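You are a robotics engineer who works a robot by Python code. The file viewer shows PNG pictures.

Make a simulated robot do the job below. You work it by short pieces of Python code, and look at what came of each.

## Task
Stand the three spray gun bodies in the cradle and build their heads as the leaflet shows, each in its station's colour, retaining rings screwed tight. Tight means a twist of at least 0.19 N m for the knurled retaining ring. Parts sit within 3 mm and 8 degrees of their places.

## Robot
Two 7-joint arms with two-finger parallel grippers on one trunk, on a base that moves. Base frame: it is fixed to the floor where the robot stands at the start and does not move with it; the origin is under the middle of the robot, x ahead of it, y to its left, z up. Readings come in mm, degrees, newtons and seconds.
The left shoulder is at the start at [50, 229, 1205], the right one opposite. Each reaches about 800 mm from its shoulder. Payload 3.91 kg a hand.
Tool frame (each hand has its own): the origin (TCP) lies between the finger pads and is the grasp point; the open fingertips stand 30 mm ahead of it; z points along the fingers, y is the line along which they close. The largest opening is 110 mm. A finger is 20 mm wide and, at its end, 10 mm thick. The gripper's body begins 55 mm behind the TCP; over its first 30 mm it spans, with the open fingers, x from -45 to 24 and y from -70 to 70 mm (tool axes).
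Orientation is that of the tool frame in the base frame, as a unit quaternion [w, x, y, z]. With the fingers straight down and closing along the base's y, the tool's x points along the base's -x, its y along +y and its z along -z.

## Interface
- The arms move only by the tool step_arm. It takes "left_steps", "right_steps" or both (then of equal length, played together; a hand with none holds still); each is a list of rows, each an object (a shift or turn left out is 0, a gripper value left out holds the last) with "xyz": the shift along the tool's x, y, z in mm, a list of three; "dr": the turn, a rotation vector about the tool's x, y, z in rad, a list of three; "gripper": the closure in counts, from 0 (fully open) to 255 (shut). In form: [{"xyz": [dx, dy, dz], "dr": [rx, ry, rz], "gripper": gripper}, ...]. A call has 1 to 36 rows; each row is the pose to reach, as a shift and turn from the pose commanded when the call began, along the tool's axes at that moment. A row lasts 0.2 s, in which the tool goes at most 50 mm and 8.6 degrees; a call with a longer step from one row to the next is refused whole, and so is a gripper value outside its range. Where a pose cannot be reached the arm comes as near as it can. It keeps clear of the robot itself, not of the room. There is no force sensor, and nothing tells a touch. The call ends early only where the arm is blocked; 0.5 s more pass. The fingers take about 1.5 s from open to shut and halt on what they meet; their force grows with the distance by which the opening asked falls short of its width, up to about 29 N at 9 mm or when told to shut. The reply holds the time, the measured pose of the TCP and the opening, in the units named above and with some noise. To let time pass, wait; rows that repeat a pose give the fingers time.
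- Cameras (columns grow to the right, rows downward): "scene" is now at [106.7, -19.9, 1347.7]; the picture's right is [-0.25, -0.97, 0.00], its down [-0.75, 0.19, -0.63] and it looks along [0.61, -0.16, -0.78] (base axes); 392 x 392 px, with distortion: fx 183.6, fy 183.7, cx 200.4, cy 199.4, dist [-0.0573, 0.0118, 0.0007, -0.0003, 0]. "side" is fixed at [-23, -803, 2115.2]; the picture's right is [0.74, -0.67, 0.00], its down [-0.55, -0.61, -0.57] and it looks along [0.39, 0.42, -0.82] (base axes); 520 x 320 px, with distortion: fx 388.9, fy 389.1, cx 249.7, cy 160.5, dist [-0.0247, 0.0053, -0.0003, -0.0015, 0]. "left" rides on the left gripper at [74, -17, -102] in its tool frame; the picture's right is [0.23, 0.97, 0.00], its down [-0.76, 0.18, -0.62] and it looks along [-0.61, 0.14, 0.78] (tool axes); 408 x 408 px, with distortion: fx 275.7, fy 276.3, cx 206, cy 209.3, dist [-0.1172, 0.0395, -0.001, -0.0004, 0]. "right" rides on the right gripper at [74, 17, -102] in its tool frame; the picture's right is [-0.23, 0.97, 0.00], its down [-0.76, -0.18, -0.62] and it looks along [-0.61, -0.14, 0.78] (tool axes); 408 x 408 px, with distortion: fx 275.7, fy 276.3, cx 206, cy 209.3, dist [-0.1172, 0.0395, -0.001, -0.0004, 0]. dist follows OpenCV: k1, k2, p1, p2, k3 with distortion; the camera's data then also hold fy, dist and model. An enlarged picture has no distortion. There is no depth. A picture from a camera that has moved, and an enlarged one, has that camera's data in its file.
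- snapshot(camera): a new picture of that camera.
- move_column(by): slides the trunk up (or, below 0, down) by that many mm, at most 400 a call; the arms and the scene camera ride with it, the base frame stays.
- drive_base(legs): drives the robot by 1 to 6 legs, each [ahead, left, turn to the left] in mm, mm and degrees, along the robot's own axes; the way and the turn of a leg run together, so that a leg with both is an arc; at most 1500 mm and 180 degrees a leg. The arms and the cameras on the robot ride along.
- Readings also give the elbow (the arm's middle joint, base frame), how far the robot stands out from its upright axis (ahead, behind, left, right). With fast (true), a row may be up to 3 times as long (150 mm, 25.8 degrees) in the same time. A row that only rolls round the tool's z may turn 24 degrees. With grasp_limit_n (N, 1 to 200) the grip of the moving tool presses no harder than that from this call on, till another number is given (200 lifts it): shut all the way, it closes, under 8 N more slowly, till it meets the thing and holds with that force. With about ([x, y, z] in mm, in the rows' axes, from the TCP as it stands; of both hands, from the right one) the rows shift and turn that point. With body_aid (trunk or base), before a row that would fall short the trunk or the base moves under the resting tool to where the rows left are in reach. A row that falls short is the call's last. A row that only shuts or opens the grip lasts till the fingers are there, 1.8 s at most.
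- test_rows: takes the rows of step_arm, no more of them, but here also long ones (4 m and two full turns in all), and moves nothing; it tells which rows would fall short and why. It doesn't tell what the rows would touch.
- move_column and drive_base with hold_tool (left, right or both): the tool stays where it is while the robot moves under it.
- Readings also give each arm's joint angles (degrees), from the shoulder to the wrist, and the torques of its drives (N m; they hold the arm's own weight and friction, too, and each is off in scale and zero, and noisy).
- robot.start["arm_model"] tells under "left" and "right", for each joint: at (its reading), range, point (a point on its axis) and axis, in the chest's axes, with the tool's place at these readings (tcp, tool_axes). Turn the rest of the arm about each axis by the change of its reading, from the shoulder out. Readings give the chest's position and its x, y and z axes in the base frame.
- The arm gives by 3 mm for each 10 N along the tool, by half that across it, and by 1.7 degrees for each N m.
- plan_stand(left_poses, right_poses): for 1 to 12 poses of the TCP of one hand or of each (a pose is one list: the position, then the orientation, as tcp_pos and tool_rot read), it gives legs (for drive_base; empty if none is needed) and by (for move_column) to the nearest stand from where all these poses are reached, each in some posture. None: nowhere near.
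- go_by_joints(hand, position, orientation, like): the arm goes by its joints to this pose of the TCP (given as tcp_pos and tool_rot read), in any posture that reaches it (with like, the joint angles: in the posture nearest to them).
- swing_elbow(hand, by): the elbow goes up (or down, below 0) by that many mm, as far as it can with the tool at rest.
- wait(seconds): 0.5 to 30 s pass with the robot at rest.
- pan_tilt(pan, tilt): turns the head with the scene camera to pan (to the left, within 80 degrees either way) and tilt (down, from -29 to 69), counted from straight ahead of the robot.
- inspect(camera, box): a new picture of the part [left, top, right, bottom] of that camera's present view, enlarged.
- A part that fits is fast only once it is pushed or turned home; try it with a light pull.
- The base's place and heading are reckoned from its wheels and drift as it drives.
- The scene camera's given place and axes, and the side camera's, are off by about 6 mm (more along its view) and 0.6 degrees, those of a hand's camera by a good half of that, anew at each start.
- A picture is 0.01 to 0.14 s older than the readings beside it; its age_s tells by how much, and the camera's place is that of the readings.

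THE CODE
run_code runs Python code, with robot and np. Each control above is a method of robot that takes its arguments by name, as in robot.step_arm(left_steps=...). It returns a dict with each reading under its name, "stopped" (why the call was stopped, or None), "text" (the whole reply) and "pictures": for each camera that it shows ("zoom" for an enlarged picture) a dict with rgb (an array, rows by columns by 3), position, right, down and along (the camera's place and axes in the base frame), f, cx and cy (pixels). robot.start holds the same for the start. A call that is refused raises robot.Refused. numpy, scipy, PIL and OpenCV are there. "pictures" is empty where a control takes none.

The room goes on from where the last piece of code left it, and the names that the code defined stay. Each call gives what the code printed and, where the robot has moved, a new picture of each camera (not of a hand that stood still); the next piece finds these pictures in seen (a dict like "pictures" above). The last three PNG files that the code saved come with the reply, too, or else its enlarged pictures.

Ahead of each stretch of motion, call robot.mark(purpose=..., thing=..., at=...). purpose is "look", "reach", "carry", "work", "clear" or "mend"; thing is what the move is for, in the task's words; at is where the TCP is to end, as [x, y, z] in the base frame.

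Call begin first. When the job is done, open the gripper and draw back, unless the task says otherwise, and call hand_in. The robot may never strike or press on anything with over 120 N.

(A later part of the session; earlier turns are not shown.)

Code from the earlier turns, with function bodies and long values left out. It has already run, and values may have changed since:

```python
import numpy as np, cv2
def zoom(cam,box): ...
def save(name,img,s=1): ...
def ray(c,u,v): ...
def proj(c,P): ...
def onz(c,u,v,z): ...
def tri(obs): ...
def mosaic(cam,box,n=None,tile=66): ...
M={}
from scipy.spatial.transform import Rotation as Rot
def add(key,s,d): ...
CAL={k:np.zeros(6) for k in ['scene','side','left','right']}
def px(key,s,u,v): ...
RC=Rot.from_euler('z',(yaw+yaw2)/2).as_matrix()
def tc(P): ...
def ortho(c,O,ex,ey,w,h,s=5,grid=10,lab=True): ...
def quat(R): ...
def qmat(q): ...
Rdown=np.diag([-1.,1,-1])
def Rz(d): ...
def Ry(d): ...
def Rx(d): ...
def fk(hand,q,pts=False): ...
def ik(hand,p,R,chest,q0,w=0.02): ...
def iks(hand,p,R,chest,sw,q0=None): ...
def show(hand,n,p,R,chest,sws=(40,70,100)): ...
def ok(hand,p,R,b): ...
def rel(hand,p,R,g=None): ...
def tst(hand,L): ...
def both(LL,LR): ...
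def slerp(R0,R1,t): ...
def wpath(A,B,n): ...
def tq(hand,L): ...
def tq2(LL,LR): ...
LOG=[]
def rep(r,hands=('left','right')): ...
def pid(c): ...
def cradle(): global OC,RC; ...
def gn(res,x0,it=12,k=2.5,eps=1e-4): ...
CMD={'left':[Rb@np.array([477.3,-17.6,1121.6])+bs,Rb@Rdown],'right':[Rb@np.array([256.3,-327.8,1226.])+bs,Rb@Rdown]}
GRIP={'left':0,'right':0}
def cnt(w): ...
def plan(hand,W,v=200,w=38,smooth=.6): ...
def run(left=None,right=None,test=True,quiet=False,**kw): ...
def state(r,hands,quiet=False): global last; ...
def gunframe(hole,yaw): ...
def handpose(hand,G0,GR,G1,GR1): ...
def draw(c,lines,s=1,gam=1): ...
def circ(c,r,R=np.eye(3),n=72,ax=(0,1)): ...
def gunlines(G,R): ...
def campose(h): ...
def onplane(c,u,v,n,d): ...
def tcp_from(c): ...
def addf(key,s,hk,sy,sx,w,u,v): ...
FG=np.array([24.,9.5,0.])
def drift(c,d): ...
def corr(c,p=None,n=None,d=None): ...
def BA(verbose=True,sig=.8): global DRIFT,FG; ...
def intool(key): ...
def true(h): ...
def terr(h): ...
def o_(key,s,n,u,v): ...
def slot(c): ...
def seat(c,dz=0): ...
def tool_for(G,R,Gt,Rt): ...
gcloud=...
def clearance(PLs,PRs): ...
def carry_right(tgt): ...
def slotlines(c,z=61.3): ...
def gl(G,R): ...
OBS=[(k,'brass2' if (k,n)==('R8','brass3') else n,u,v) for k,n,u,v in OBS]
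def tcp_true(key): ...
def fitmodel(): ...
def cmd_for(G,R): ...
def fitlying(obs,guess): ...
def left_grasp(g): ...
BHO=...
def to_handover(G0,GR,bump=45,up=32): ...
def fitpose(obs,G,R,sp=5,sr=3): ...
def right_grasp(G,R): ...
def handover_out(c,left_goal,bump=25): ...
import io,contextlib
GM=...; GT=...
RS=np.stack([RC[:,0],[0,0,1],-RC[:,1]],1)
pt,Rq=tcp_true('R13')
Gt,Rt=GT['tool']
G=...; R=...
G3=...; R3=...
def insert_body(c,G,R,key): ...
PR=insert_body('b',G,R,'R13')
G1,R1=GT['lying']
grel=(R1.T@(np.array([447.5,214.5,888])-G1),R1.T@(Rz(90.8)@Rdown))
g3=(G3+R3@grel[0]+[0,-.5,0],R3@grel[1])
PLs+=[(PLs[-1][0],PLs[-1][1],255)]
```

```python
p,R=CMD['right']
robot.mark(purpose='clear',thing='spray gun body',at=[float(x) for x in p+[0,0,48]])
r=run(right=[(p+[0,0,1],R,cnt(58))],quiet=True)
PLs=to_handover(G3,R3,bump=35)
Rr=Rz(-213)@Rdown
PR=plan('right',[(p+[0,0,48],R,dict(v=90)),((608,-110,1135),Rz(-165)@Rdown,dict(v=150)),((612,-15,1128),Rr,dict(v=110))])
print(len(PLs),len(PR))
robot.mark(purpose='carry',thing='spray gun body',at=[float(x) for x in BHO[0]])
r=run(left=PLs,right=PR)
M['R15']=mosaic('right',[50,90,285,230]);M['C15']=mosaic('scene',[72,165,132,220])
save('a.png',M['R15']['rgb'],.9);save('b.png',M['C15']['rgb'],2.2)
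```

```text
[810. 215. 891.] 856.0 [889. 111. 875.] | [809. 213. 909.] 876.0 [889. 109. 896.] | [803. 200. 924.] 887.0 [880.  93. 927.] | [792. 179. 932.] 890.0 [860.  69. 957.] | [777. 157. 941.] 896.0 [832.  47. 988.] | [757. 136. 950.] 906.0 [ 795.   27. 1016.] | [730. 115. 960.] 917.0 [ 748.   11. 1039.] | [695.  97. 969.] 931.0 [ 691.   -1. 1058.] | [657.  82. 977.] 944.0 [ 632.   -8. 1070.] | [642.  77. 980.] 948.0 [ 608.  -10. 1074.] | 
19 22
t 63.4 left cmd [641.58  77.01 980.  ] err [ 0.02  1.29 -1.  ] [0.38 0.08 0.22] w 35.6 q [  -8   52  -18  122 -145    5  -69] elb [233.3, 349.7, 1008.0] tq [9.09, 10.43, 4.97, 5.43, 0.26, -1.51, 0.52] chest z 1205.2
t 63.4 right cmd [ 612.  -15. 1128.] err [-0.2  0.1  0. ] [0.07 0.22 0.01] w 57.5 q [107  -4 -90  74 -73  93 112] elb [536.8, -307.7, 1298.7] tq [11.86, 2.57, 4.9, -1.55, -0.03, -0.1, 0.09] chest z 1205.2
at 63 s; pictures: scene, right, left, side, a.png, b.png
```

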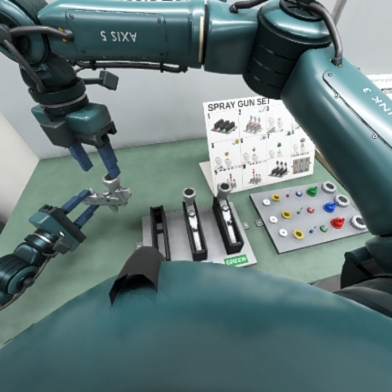

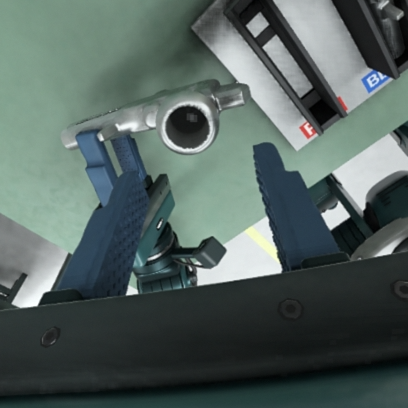

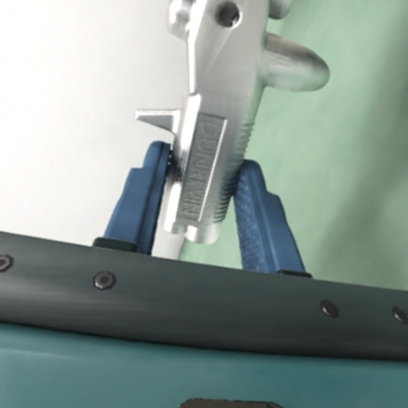

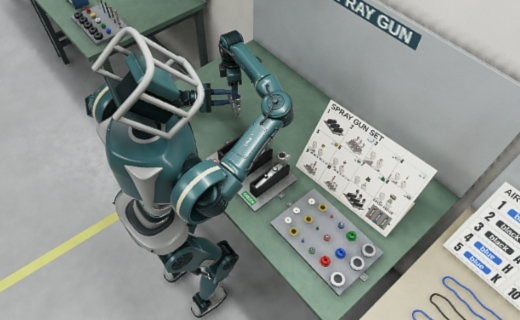

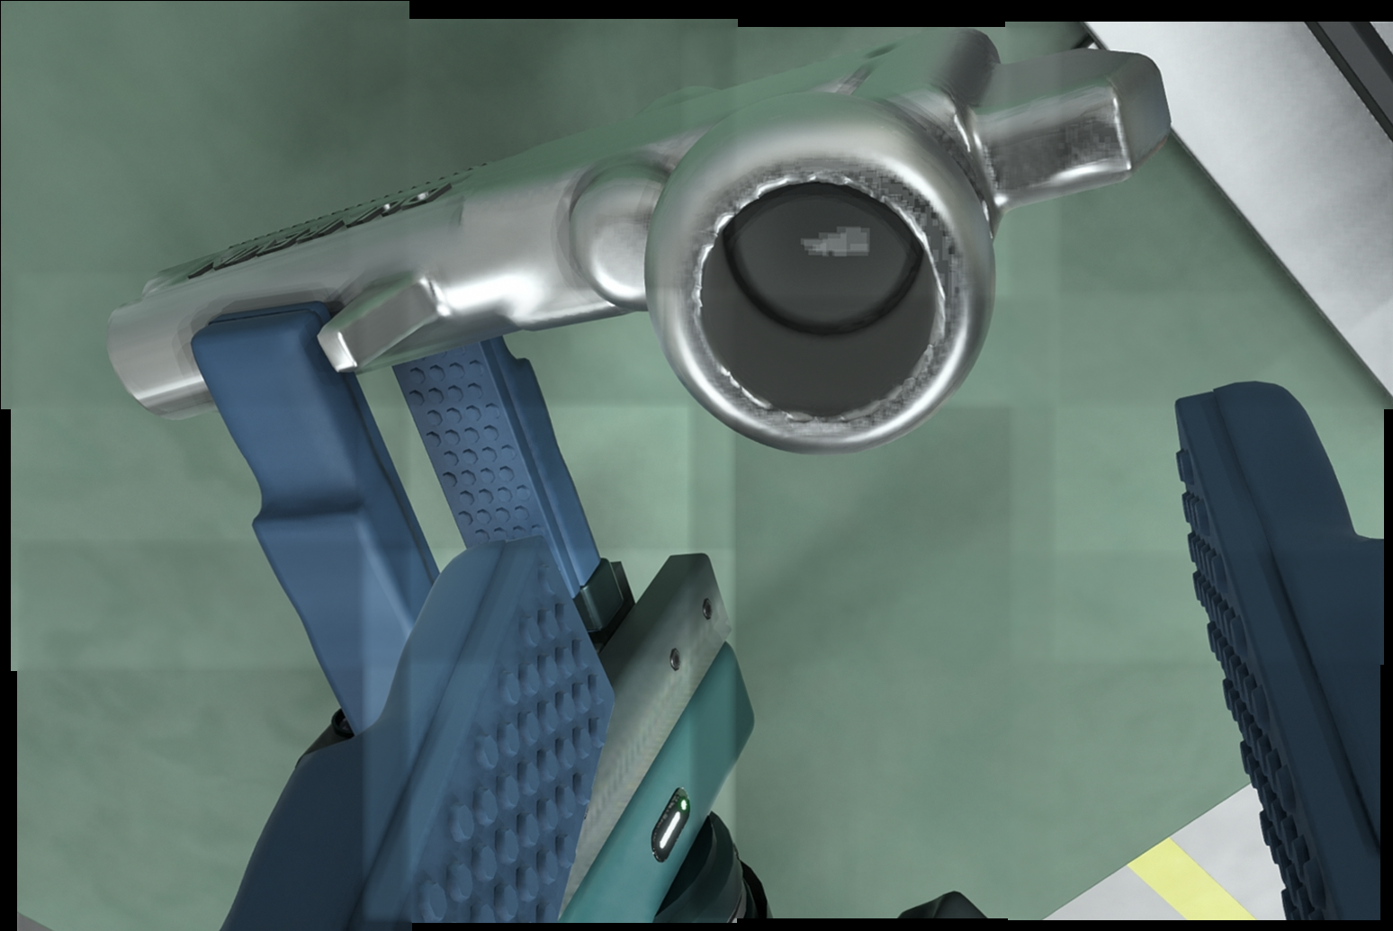

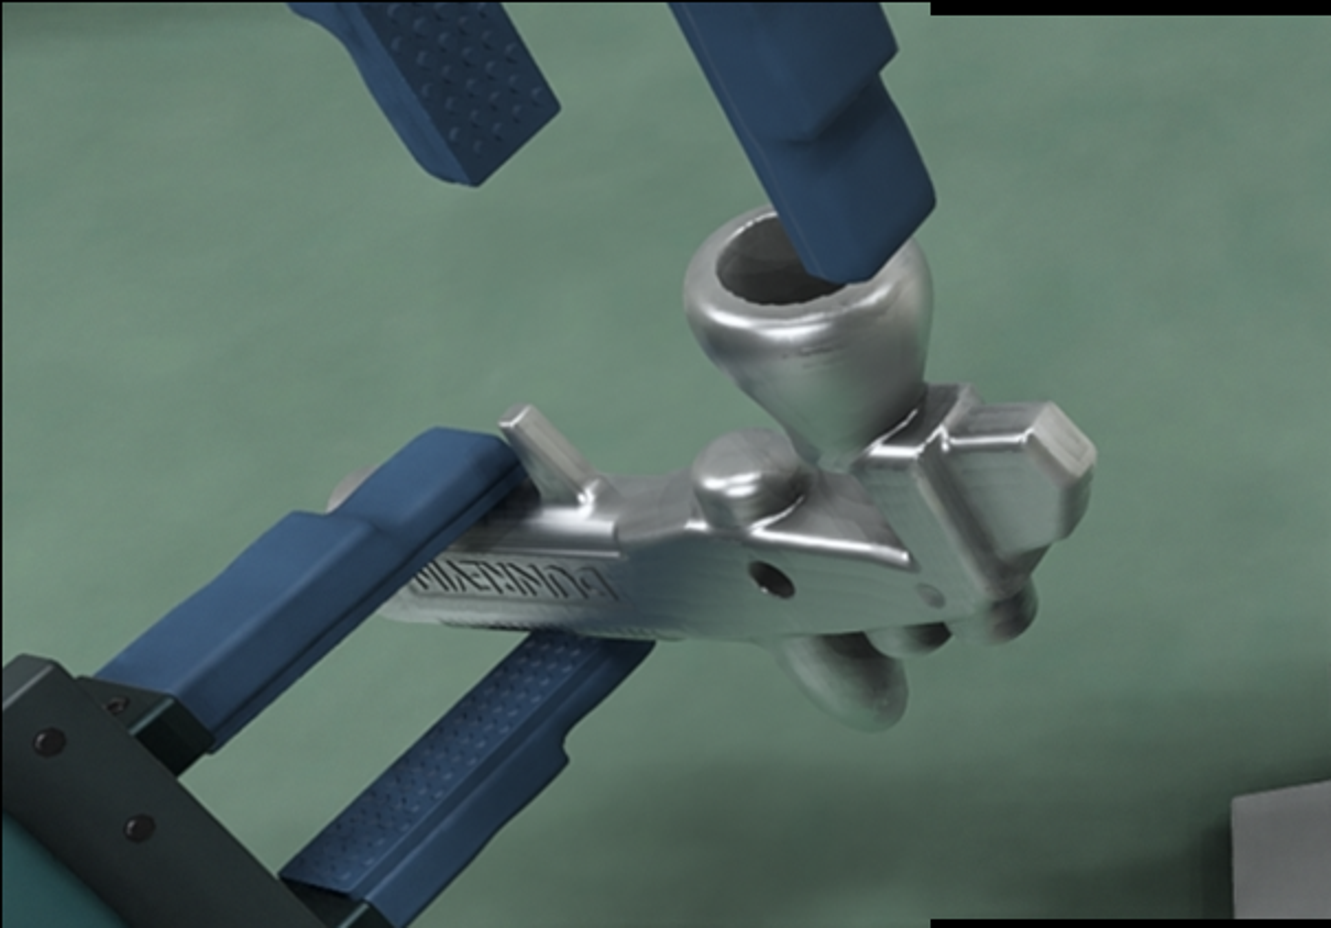

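```python
G,R=fitpose([o_('R15',.9,'mouth',819,299),o_('R15',.9,'spike',336,348),o_('R15',.9,'dimple2',878,51),o_('C15',2.2,'spike',516,417),o_('C15',2.2,'hole',772,580),o_('C15',2.2,'dimple',931,596),o_('C15',2.2,'mouth',797,256)],*GT['left'],sp=15,sr=10)
print(G+R@GM['mouth'],np.round(R,3).tolist())
save('a.png',draw(corr(M['R15']),gl(G,R),.9));save('b.png',draw(corr(M['C15']),gl(G,R),2.2))
```

```text
shift [ 7.77 -2.05 -3.05  2.98  2.54  5.32] sd [0.23 0.22 0.32 0.23 0.3  0.23] res [ 0.3 -0.9  2.8 -1.3  0.5 -1.2 -2.  -0.9 -1.5 -0.3 -2.1 -0.5 -1.6  0.9]
[ 626.11  -20.43 1070.69] [[-0.468, 0.059, -0.882], [-0.884, -0.053, 0.465], [-0.02, 0.997, 0.077]]
at 63 s; pictures: a.png, b.png
```

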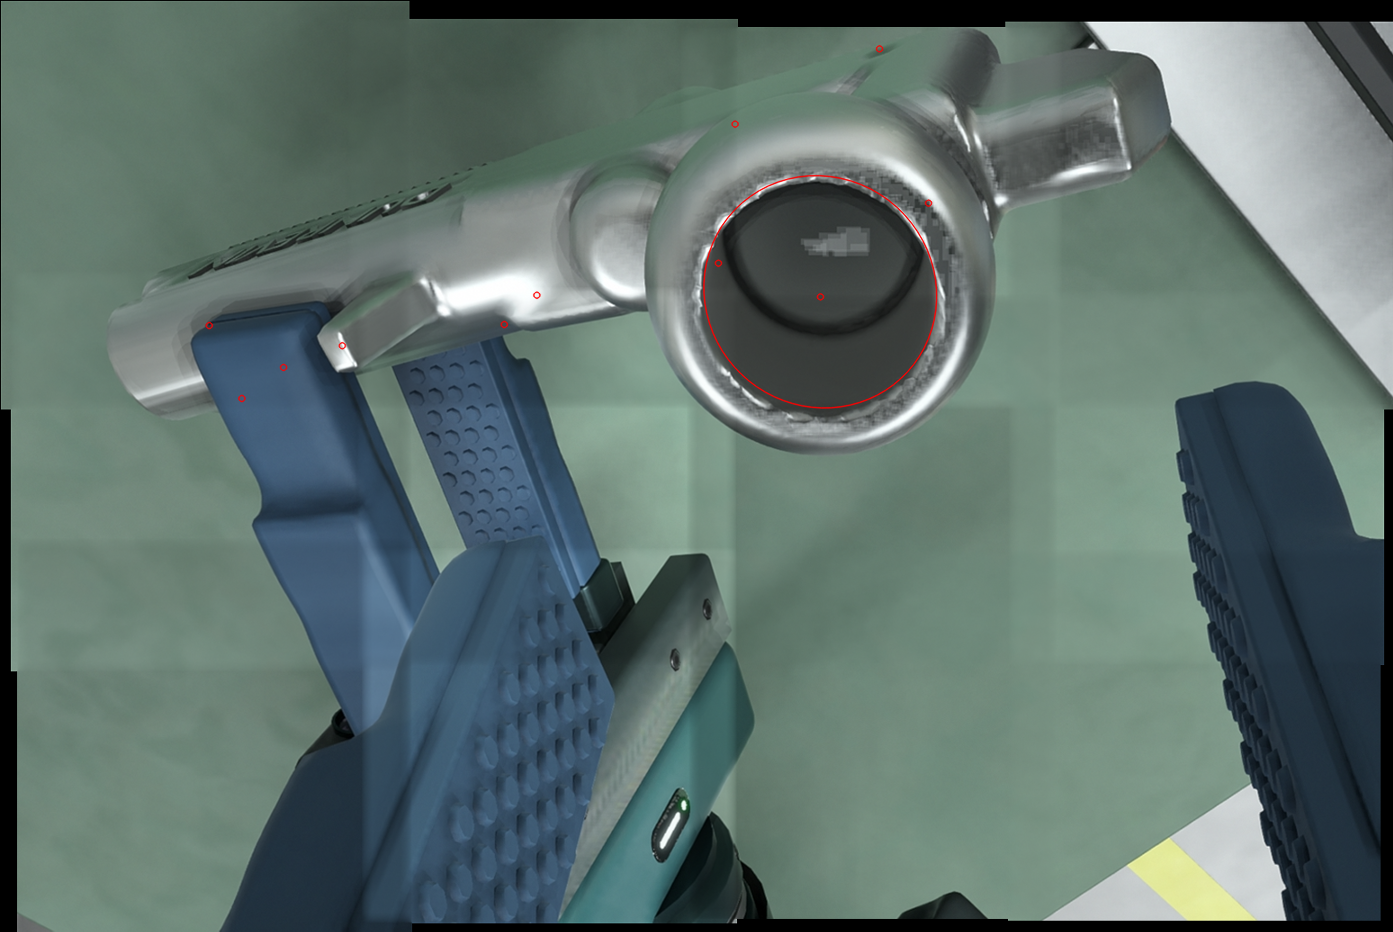

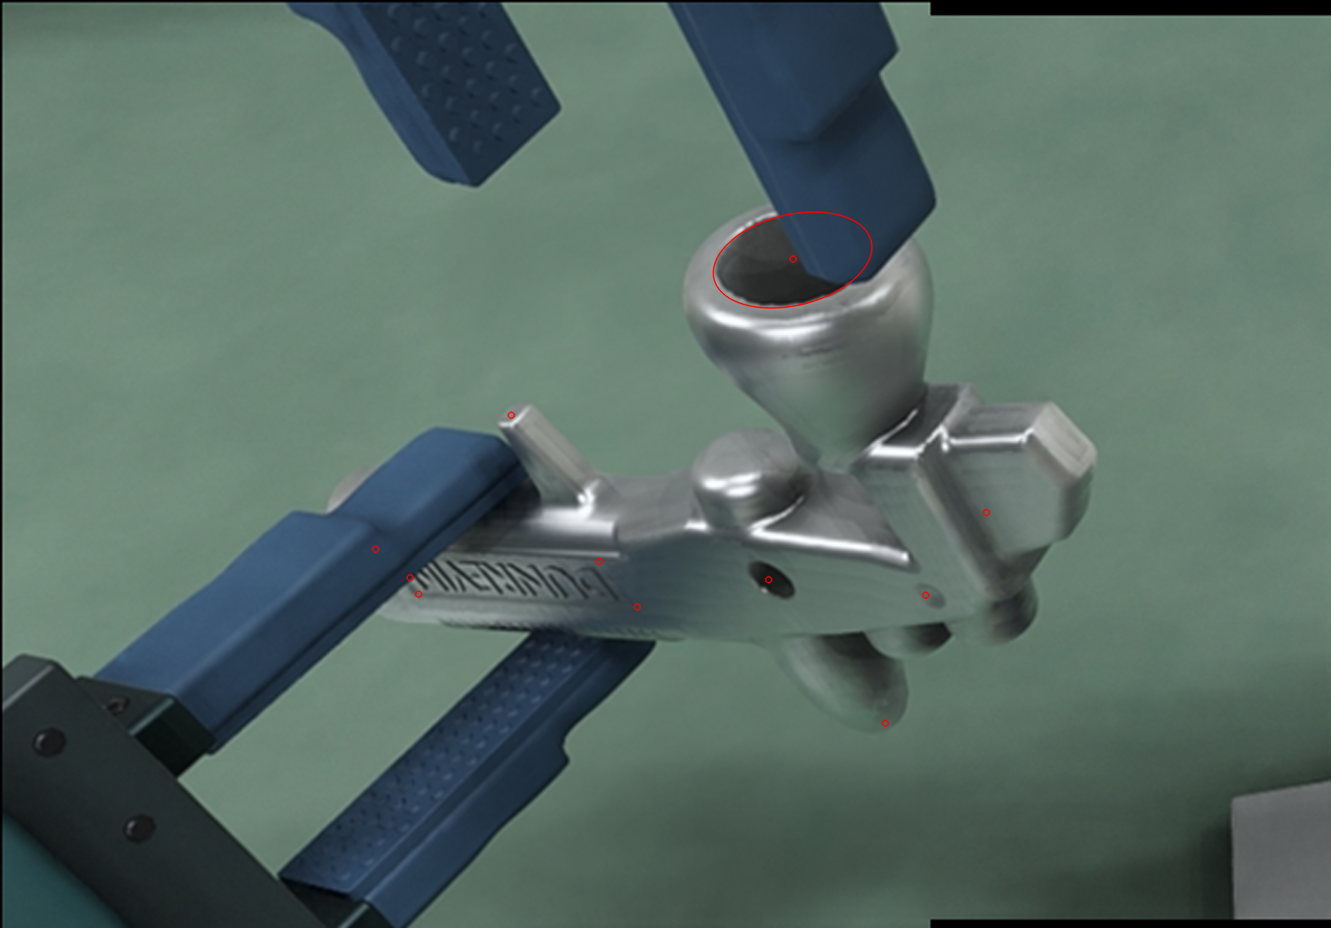

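```python
Rn=np.array([[0,0,-1],[1,0,0],[0,-1,0.]])
Rr=R@Rn.T;p=G+R@GM['mouth']+R[:,1]*6.2+[.3,-.5,0]
P=plan('right',[(p+R[:,1]*34,Rr,dict(v=60)),(p,Rr,dict(v=60))],smooth=.4)
robot.mark(purpose='reach',thing='spray gun body',at=[float(x) for x in p])
r=run(right=P+[(P[-1][0],P[-1][1],255)]);terr('right');state(r,['left'])
```

```text
t 66.0 right cmd [ 626.78  -21.26 1076.87] err [-0.38 -0.94 -0.87] [ 0.26  0.04 -0.19] w 35.4 q [100  -2 -92  74 -75  88 104] elb [545.8, -316.9, 1257.1] tq [13.39, 1.97, 5.38, -1.11, 0.03, -0.11, 0.1] chest z 1205.2
right cam err [-0.24  0.77 -2.14] [ 0.12 -0.06 -0.19]
t 66.0 left cmd [641.58  77.01 980.  ] err [ 0.32  1.49 -1.3 ] [ 0.21 -0.11  0.29] w 35.6 q [  -8   52  -18  122 -145    4  -69] elb [235.0, 349.6, 1003.0] tq [8.62, 9.17, 5.27, 4.9, 0.2, -1.57, 0.49] chest z 1205.2
at 66 s; pictures: scene, right, side
```

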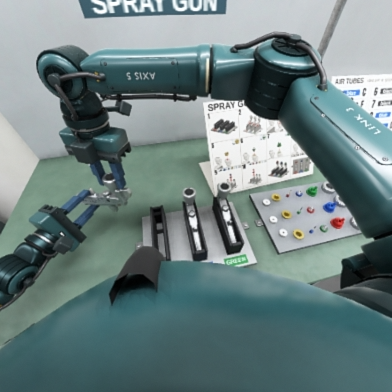

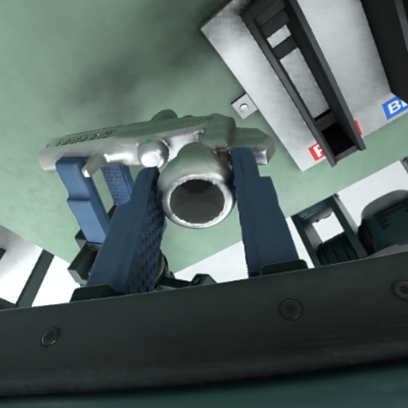

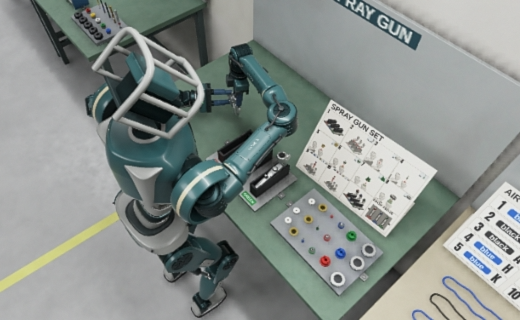

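```python
zt=np.array([-.03,-1,.05]);zt/=np.linalg.norm(zt);xt=np.array([0,0,1.]);xt-=zt*(xt@zt);xt/=np.linalg.norm(xt)
Rp=np.stack([xt,np.cross(zt,xt),zt],1);PARK=(np.array([630,100,1012.]),Rp)
p,R=CMD['left'];back=p-45*R[:,2]+[0,12,4]
mid=(np.array([605,175,1000.]),slerp(R,Rp,.35))
gsave=GRIP['left'];GRIP['left']=cnt(70)
PLs=plan('left',[(back,R,dict(v=110)),(mid[0],mid[1]),(np.array([622,150,1010.]),slerp(R,Rp,.75)),PARK],w=34);GRIP['left']=gsave
tgt=tool_for(seat('r',70)+[1.3,0,0],RS,Gt,Rt)
pr,Rq=CMD['right']
PR=[(pr,Rq,255)]*3+plan('right',[(pr+[-8,-35,2],slerp(Rq,tgt[1],.08),dict(v=100)),(tgt[0],tgt[1],dict(v=140))],w=40)
print(len(PLs),len(PR));clearance(PLs,PR)
print(robot.test_rows(left_steps=[rel('left',*x) for x in PLs])['text'])
for q,Q,_ in PR[3::2]: print((q+(Gt+gcloud[[1,6,9]]@Rt.T)@Q.T).round().tolist())
```

```text
20 22
[(14, 906), (21, 907), (35, 910), (48, 912), (54, 915), (58, 918), (59, 921), (62, 925), (65, 928), (70, 932), (74, 935), (82, 939), (95, 943), (110, 948), (125, 952), (138, 955), (146, 959), (151, 961), (152, 962), (151, 962), (153, 962), (154, 962)]
every row is in reach
[[675.0, 98.0, 956.0], [627.0, 6.0, 947.0], [604.0, -59.0, 1033.0]]
[[656.0, 82.0, 957.0], [620.0, -15.0, 948.0], [604.0, -82.0, 1033.0]]
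[[623.0, 72.0, 958.0], [611.0, -31.0, 948.0], [610.0, -100.0, 1033.0]]
[[589.0, 64.0, 957.0], [604.0, -39.0, 946.0], [620.0, -106.0, 1032.0]]
[[556.0, 47.0, 956.0], [597.0, -48.0, 945.0], [629.0, -110.0, 1030.0]]
[[527.0, 23.0, 955.0], [592.0, -58.0, 944.0], [638.0, -110.0, 1029.0]]
[[504.0, -8.0, 952.0], [588.0, -69.0, 943.0], [645.0, -108.0, 1029.0]]
[[489.0, -44.0, 950.0], [586.0, -81.0, 941.0], [649.0, -105.0, 1028.0]]
[[482.0, -79.0, 947.0], [585.0, -92.0, 940.0], [651.0, -100.0, 1027.0]]
[[481.0, -92.0, 946.0], [585.0, -96.0, 939.0], [651.0, -98.0, 1027.0]]
at 66 s; pictures: scene, side
```

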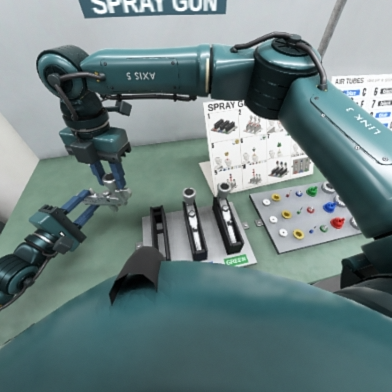

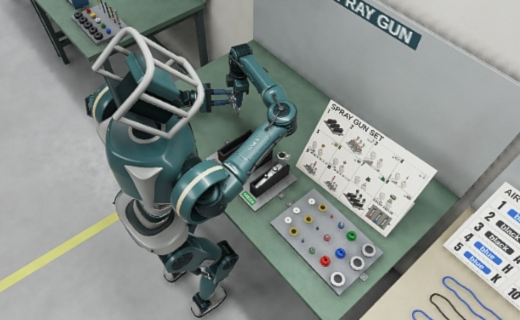

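```python
robot.mark(purpose='clear',thing='spray gun body',at=[float(x) for x in PARK[0]])
run(left=[(p,R,cnt(70))],quiet=True)
robot.mark(purpose='carry',thing='spray gun body',at=[float(x) for x in tool_for(seat('r',0),RS,Gt,Rt)[0]])
r=run(left=PLs,right=PR);terr('right')
M['R16']=mosaic('right',[15,30,285,260]);M['C16']=mosaic('scene',[132,170,182,268])
save('a.png',draw(corr(M['R16']),slotlines('r'),.9,.7));save('b.png',draw(corr(M['C16']),slotlines('r'),2,.7))
```

```text
t 73.2 left cmd [ 630.  100. 1012.] err [-1.5 -0.3 -1.5] [ 0.11 -0.04  0.34] w 70.0 q [ 20  48 -22  86 -37  80 -89] elb [338.4, 331.6, 1005.9] tq [11.63, 11.43, 5.25, 3.3, 1.23, 0.01, 0.33] chest z 1204.9
t 73.2 right cmd [ 609.49  -96.92 1070.92] err [ 0.91 -0.48  0.28] [ 0.19 -0.18 -0.14] w 35.4 q [ 97  12 -87  94 -84  92  -6] elb [545.0, -393.7, 1241.5] tq [14.16, 1.13, 7.0, -1.07, 0.23, -0.02, 0.02] chest z 1204.9
right cam err [ 0.24 -0.6  -1.05] [ 0.15 -0.28 -0.03]
at 73 s; pictures: scene, right, left, side, a.png, b.png
```

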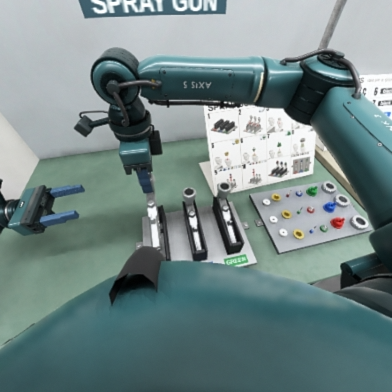

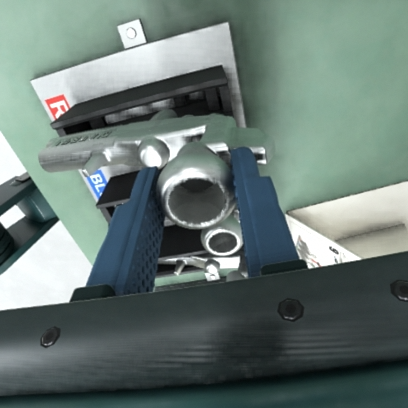

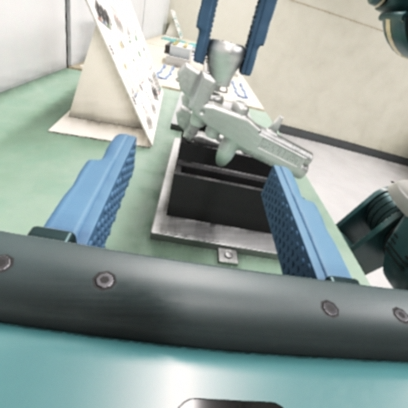

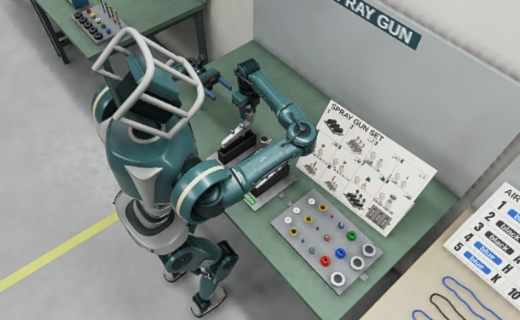

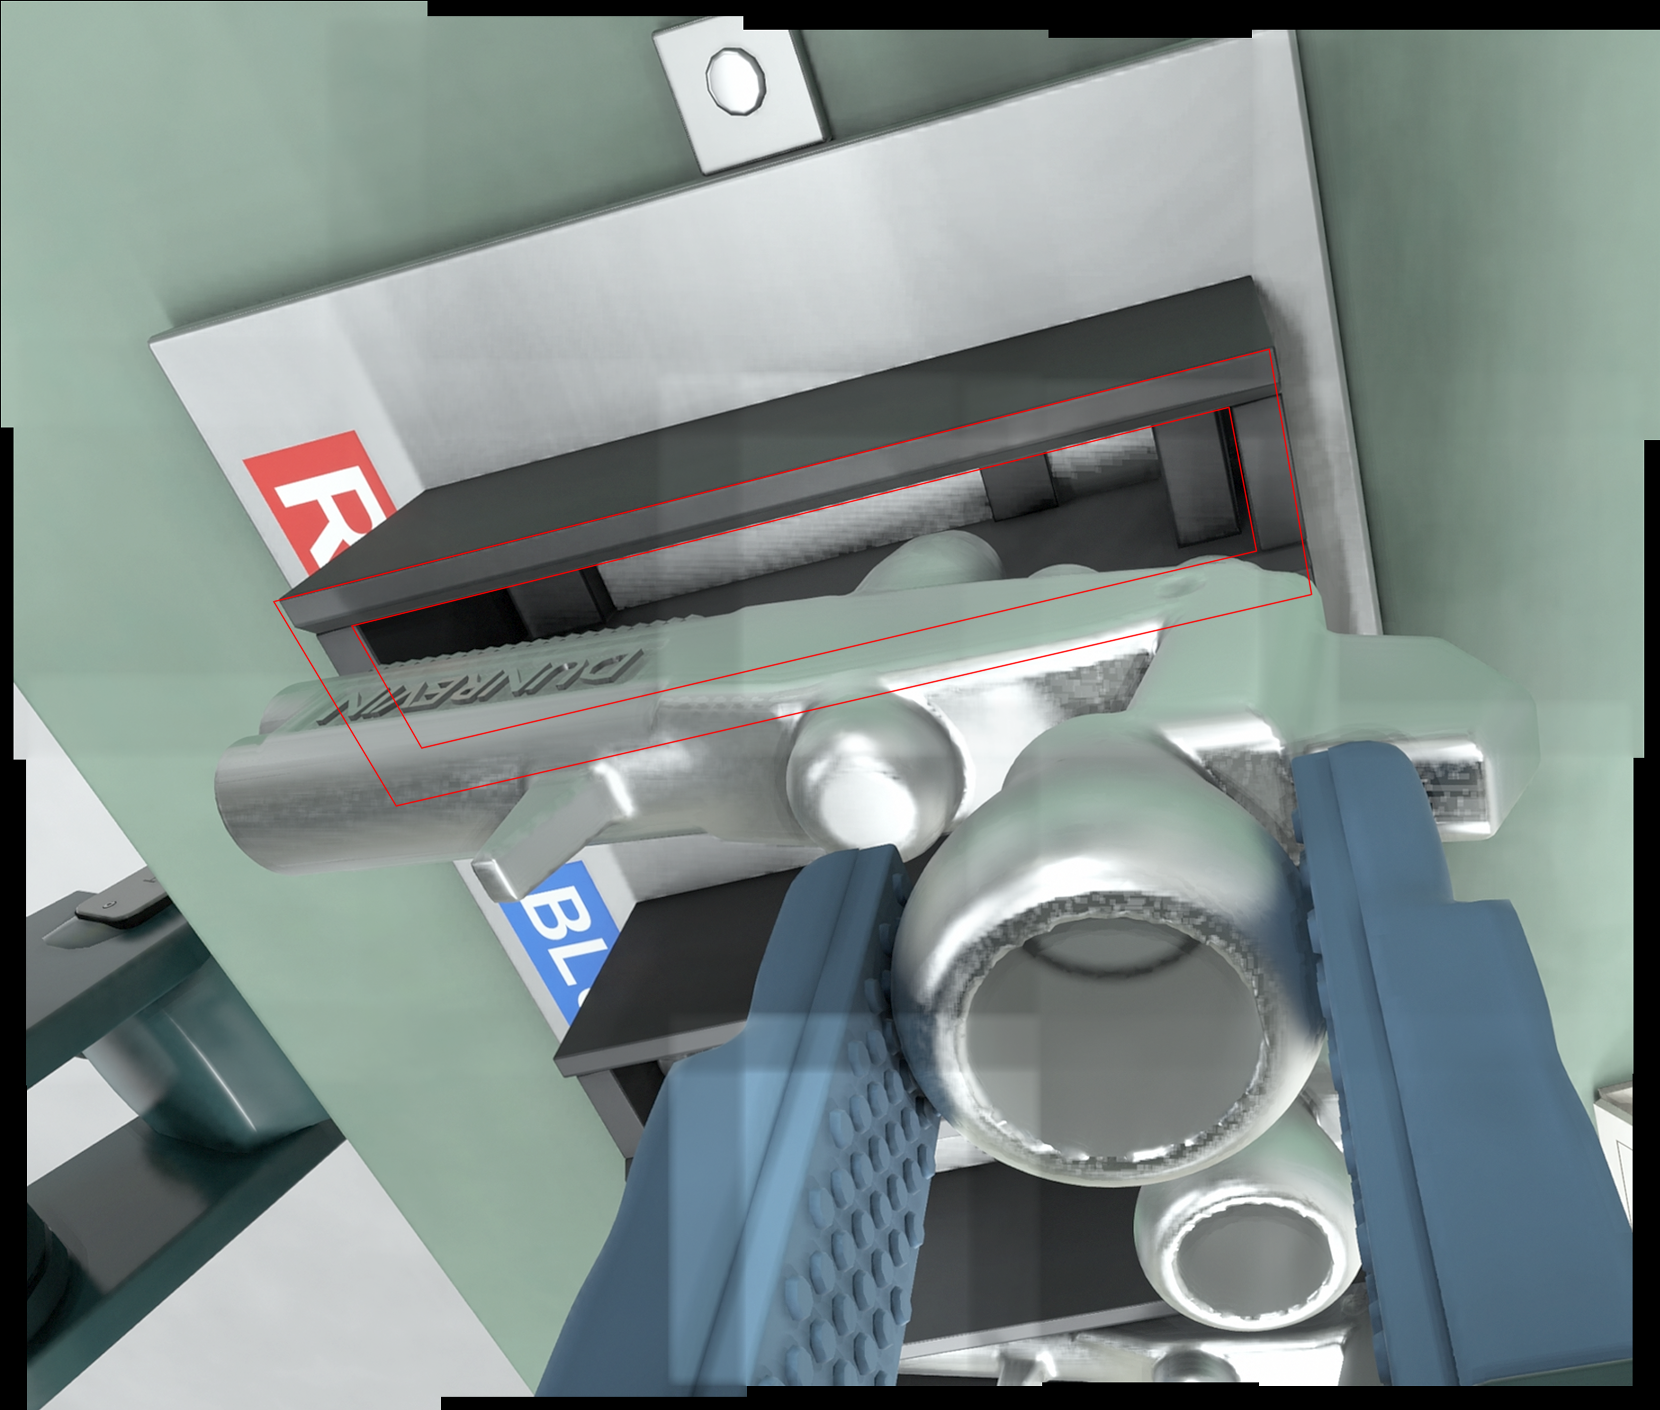

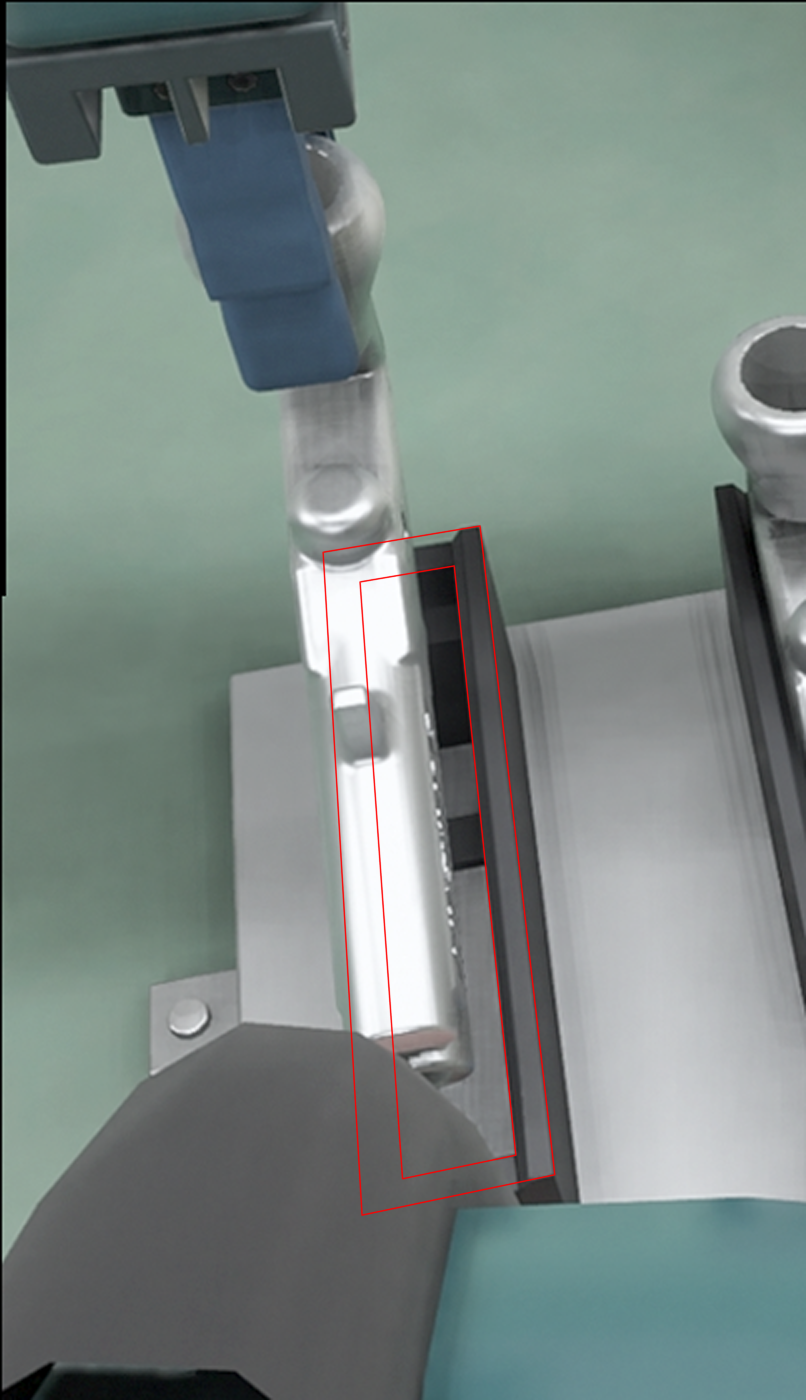

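```python
M['L16']=mosaic('left',[145,20,320,270])
save('a.png',draw(corr(M['L16']),[],.9,.7))
```

```text
at 73 s; pictures: a.png
```

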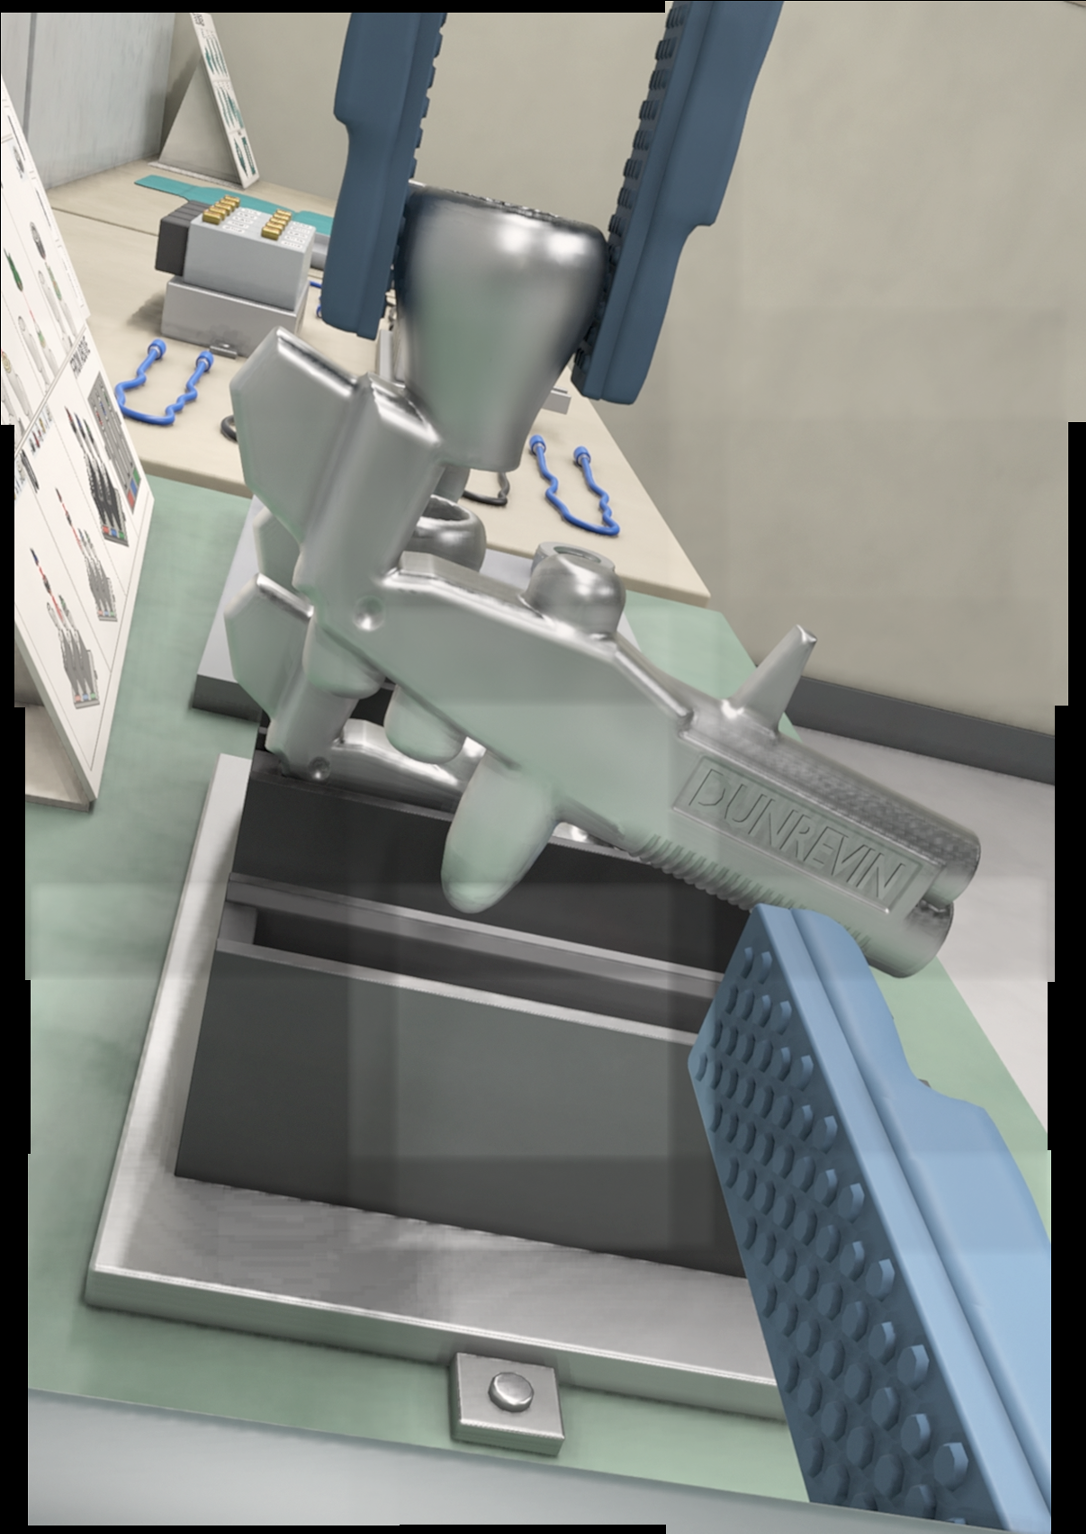

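```python
add('R16',.9,dict(rtfl=(1273,346),rtnl=(278,600),rbnl=(426,490),rbfl=(1252,276),Rfl=(354,431),Rnl=(243,460),scl=(736,81),btnl=(553,1058),bbnl=(636,903),Bfl=(583,861),p_spike=(494,879),p_dim=(1183,585)))
add('C16',2,dict(p_spike=(350,696),rtfr=(480,526),rtnr=(554,1174),scl=(188,1017),btfl=(715,487)))
add('L16',.9,dict(rtfl=(216,948),rbfl=(175,1175),rtfr=(229,873),scl=(511,1390),Tfl=(194,675),p_spike=(806,631),p_dim=(367,613)))
addf('L16',.9,'L16',1,1,70,759,906);addf('L16',.9,'L16',1,-1,70,688,1062)
PT=BA();cradle()
tube=GM['tube']
with contextlib.redirect_stdout(io.StringIO()): GM,GT=fitmodel()
GM['tube']=tube
for n in ['lab1','lab2','lab3','lab4']: GM[n+'m']=GM[n]*[1,1,-1]
RS=np.stack([RC[:,0],[0,0,1],-RC[:,1]],1)
pt,Rq=tcp_true('R16');Gt,Rt=GT['tool']
G,R=fitpose([o_('R16',.9,'mouth',1112,1035),o_('R16',.9,'spike',494,879),o_('R16',.9,'dimple2',1183,585),o_('C16',2,'spike',350,696),o_('L16',.9,'spike',806,631),o_('L16',.9,'dimple2',367,613),o_('L16',.9,'lab4m',705,758),o_('L16',.9,'lab1m',673,806)],pt+Rq@Gt,Rq@Rt,1.5,1.5)
print('off seat',tc(G)-tc(seat('r')),np.degrees(Rot.from_matrix(R@RS.T).as_rotvec()))
for uv in [(376,338),(583,397)]:
    c,u,v=px('L16',.9,*uv);print('tip',Rq.T@(onplane(c,u,v,Rq[:,0],Rq[:,0]@pt+9.5)-pt))
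save('a.png',ortho(corr(M['L16']),G,R[:,0],R[:,1],(-120,80),(-80,100),6))
```

```text
{'scene': array([-0.11,  0.05, -5.19, -0.23,  0.28, -0.23]), 'side': array([-2.08, -0.44, -1.24, -0.17,  0.06, -0.04]), 'left': array([0.71, 0.9 , 3.05, 0.01, 0.18, 0.41]), 'right': array([ 3.53, -3.04,  7.73,  0.18,  0.3 ,  0.12])} rms 5.3381720900855765 fingers [27.39  9.51  0.98] drift [ 1.3  -1.69 -0.08] 
sd right [0.16 0.43 0.58 0.04 0.05 0.05] sd tip 0.6826888818292075
finger px [ 0.68 -2.03 -0.74  0.2   0.96  1.62 -0.91  0.32 -0.43  1.57  0.86  7.   -0.13 -0.23  1.81 -1.07  0.83 -1.93  0.76 -2.35 -1.26  2.57  0.66 -0.02 -0.09 -3.98
  0.45  2.36  0.38  2.81 -2.65 -2.17  1.15 -2.36]
left [ 403.2  -35.9 1223.9] [ 1.19 -0.99  0.39 -0.    0.09 -0.06]
left [ 483.4  116.3 1026.9] [ 0.3  -0.76 -0.09  0.   -0.09  0.07]
left [ 498.3   90.8 1066.5] [ 0.08  1.   -0.12 -0.02 -0.06  0.03]
left [ 594.6 -154.6 1223.3] [-0.45 -0.53  0.48  0.   -0.02  0.01]
left [ 648.4  204.3 1082.2] [ 0.22 -0.03  1.    0.06  0.12  0.05]
right [ 181.2 -310.8 1327.7] [-0.54  0.87 -0.18 -0.02 -0.06 -0.02]
right [ 372.9 -430.6 1328.3] [-0.47 -0.07 -0.32 -0.05 -0.01 -0.05]
right [ 621.1 -120.6 1174.5] [ 1.77 -0.38  0.98 -0.01  0.08 -0.1 ]
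right [ 622.6 -213.2 1175.6] [ 0.79 -0.19 -0.05  0.    0.01  0.09]
right [ 628.8  -26.5 1173.6] [-0.39  0.58 -0.27  0.07 -0.05  0.01]
right [ 660.3  -87.6 1251.9] [-0.03  0.44  0.52  0.01  0.05  0.06]
right [ 664.   -69.6 1228.7] [-0.16  0.23  0.34  0.04  0.03  0.04]
right [ 665.5  -69.4 1181.5] [ 0.39  0.34 -0.37 -0.04 -0.01 -0.01]
right [ 678.  -114.4 1244.9] [-0.61 -0.33 -0.23 -0.02 -0.02  0.01]
scene [ 106.7  -19.9 1347.7] [ 0.12 -0.21  0.02  0.01  0.02  0.03]
scene [ 298.6 -139.3 1347.7] [-0.12 -0.    0.12 -0.01  0.01 -0.  ]
scene [ 298.9 -139.5 1347.7] [-0.12 -0.02 -0.    0.    0.01  0.01]
scene [ 298.9 -139.4 1345.7] [-0.06  0.03 -0.26  0.01 -0.01  0.  ]
scene [ 298.9 -139.4 1346.6] [ 0.12  0.17  0.07 -0.01 -0.01 -0.  ]
scene [ 298.9 -139.4 1346.8] [-0.02  0.04  0.04  0.01  0.   -0.01]
scene [ 298.9 -139.3 1346.6] [-0.16 -0.09 -0.1  -0.   -0.    0.  ]
scene [ 298.9 -139.3 1347.2] [ 0.05  0.01  0.09  0.   -0.01 -0.01]
scene [ 299.  -139.3 1346.6] [ 0.2   0.07 -0.   -0.02 -0.02 -0.02]
side [ -23.  -803.  2115.2] [-0.01 -0.   -0.    0.   -0.   -0.  ]
side [ -23.  -802.9 2115.2] [ 0.01  0.    0.   -0.    0.    0.  ]
  off R13 scr [ -44.63 -135.96]
[-2.18 -2.22] [472.41 -91.49 863.93]
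shift [ 0.51  1.44  1.98  0.67 -0.05  0.06] sd [0.15 0.27 0.2  0.39 0.19 0.25] res [ 1.2 -0.2 -0.7  0.1 -1.2  0.2 -0.1  1.   0.1  0.6  1.3  0.3 -1.  -2.4 -2.2  0.3]
off seat [ 1.66  1.07 71.39] [ 0.94 -0.29 -0.02]
tip [ 9.5  18.44 27.1 ]
tip [  9.5  -19.18  27.73]
at 73 s; pictures: a.png
```

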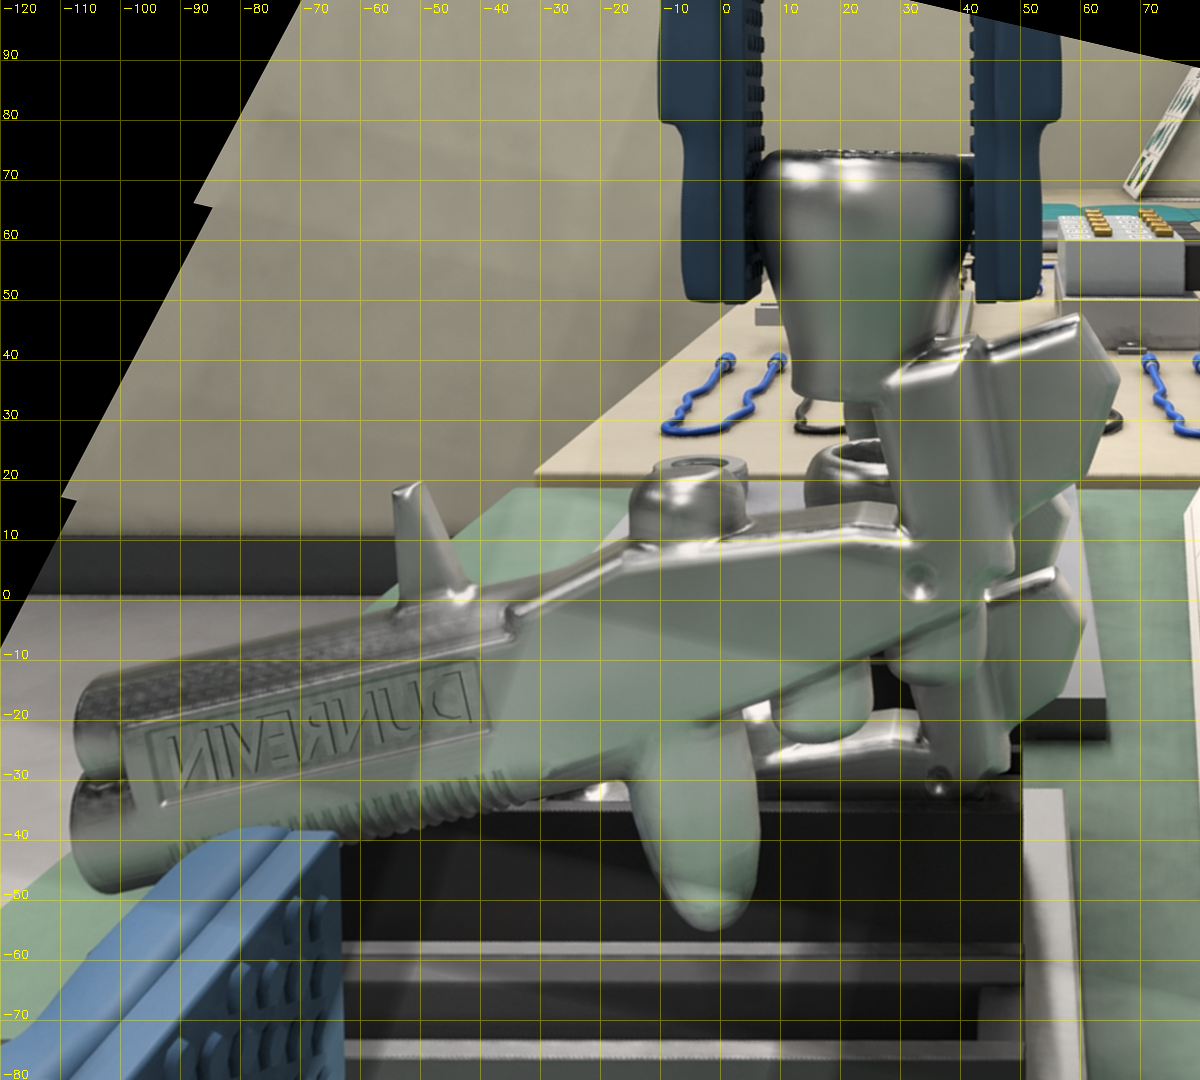

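```python
OBS=[(k,'sct' if (k,n)==('R13','scr') else n,u,v) for k,n,u,v in OBS]
PR=insert_body('r',G,slerp(R,RS,.3),'R16')
r=run(right=PR);terr('right')
M['L17']=mosaic('left',[160,40,290,200])
save('a.png',ortho(corr(M['L17']),seat('r'),RS[:,0],RS[:,1],(-90,80),(-30,100),6))
```

```text
t 76.3 right cmd [607.86 -97.02 999.47] err [-0.06  0.82  2.33] [-0.21 -0.44 -0.07] w 35.4 q [ 90  12 -93  94 -90  87  -5] elb [549.3, -388.9, 1204.4] tq [12.16, 0.15, 5.49, 0.42, 0.52, -0.04, 0.09] chest z 1205.0
right cam err [0.83 0.24 1.88] [-0.08 -0.29 -0.19]
at 76 s; pictures: scene, right, side, a.png
```

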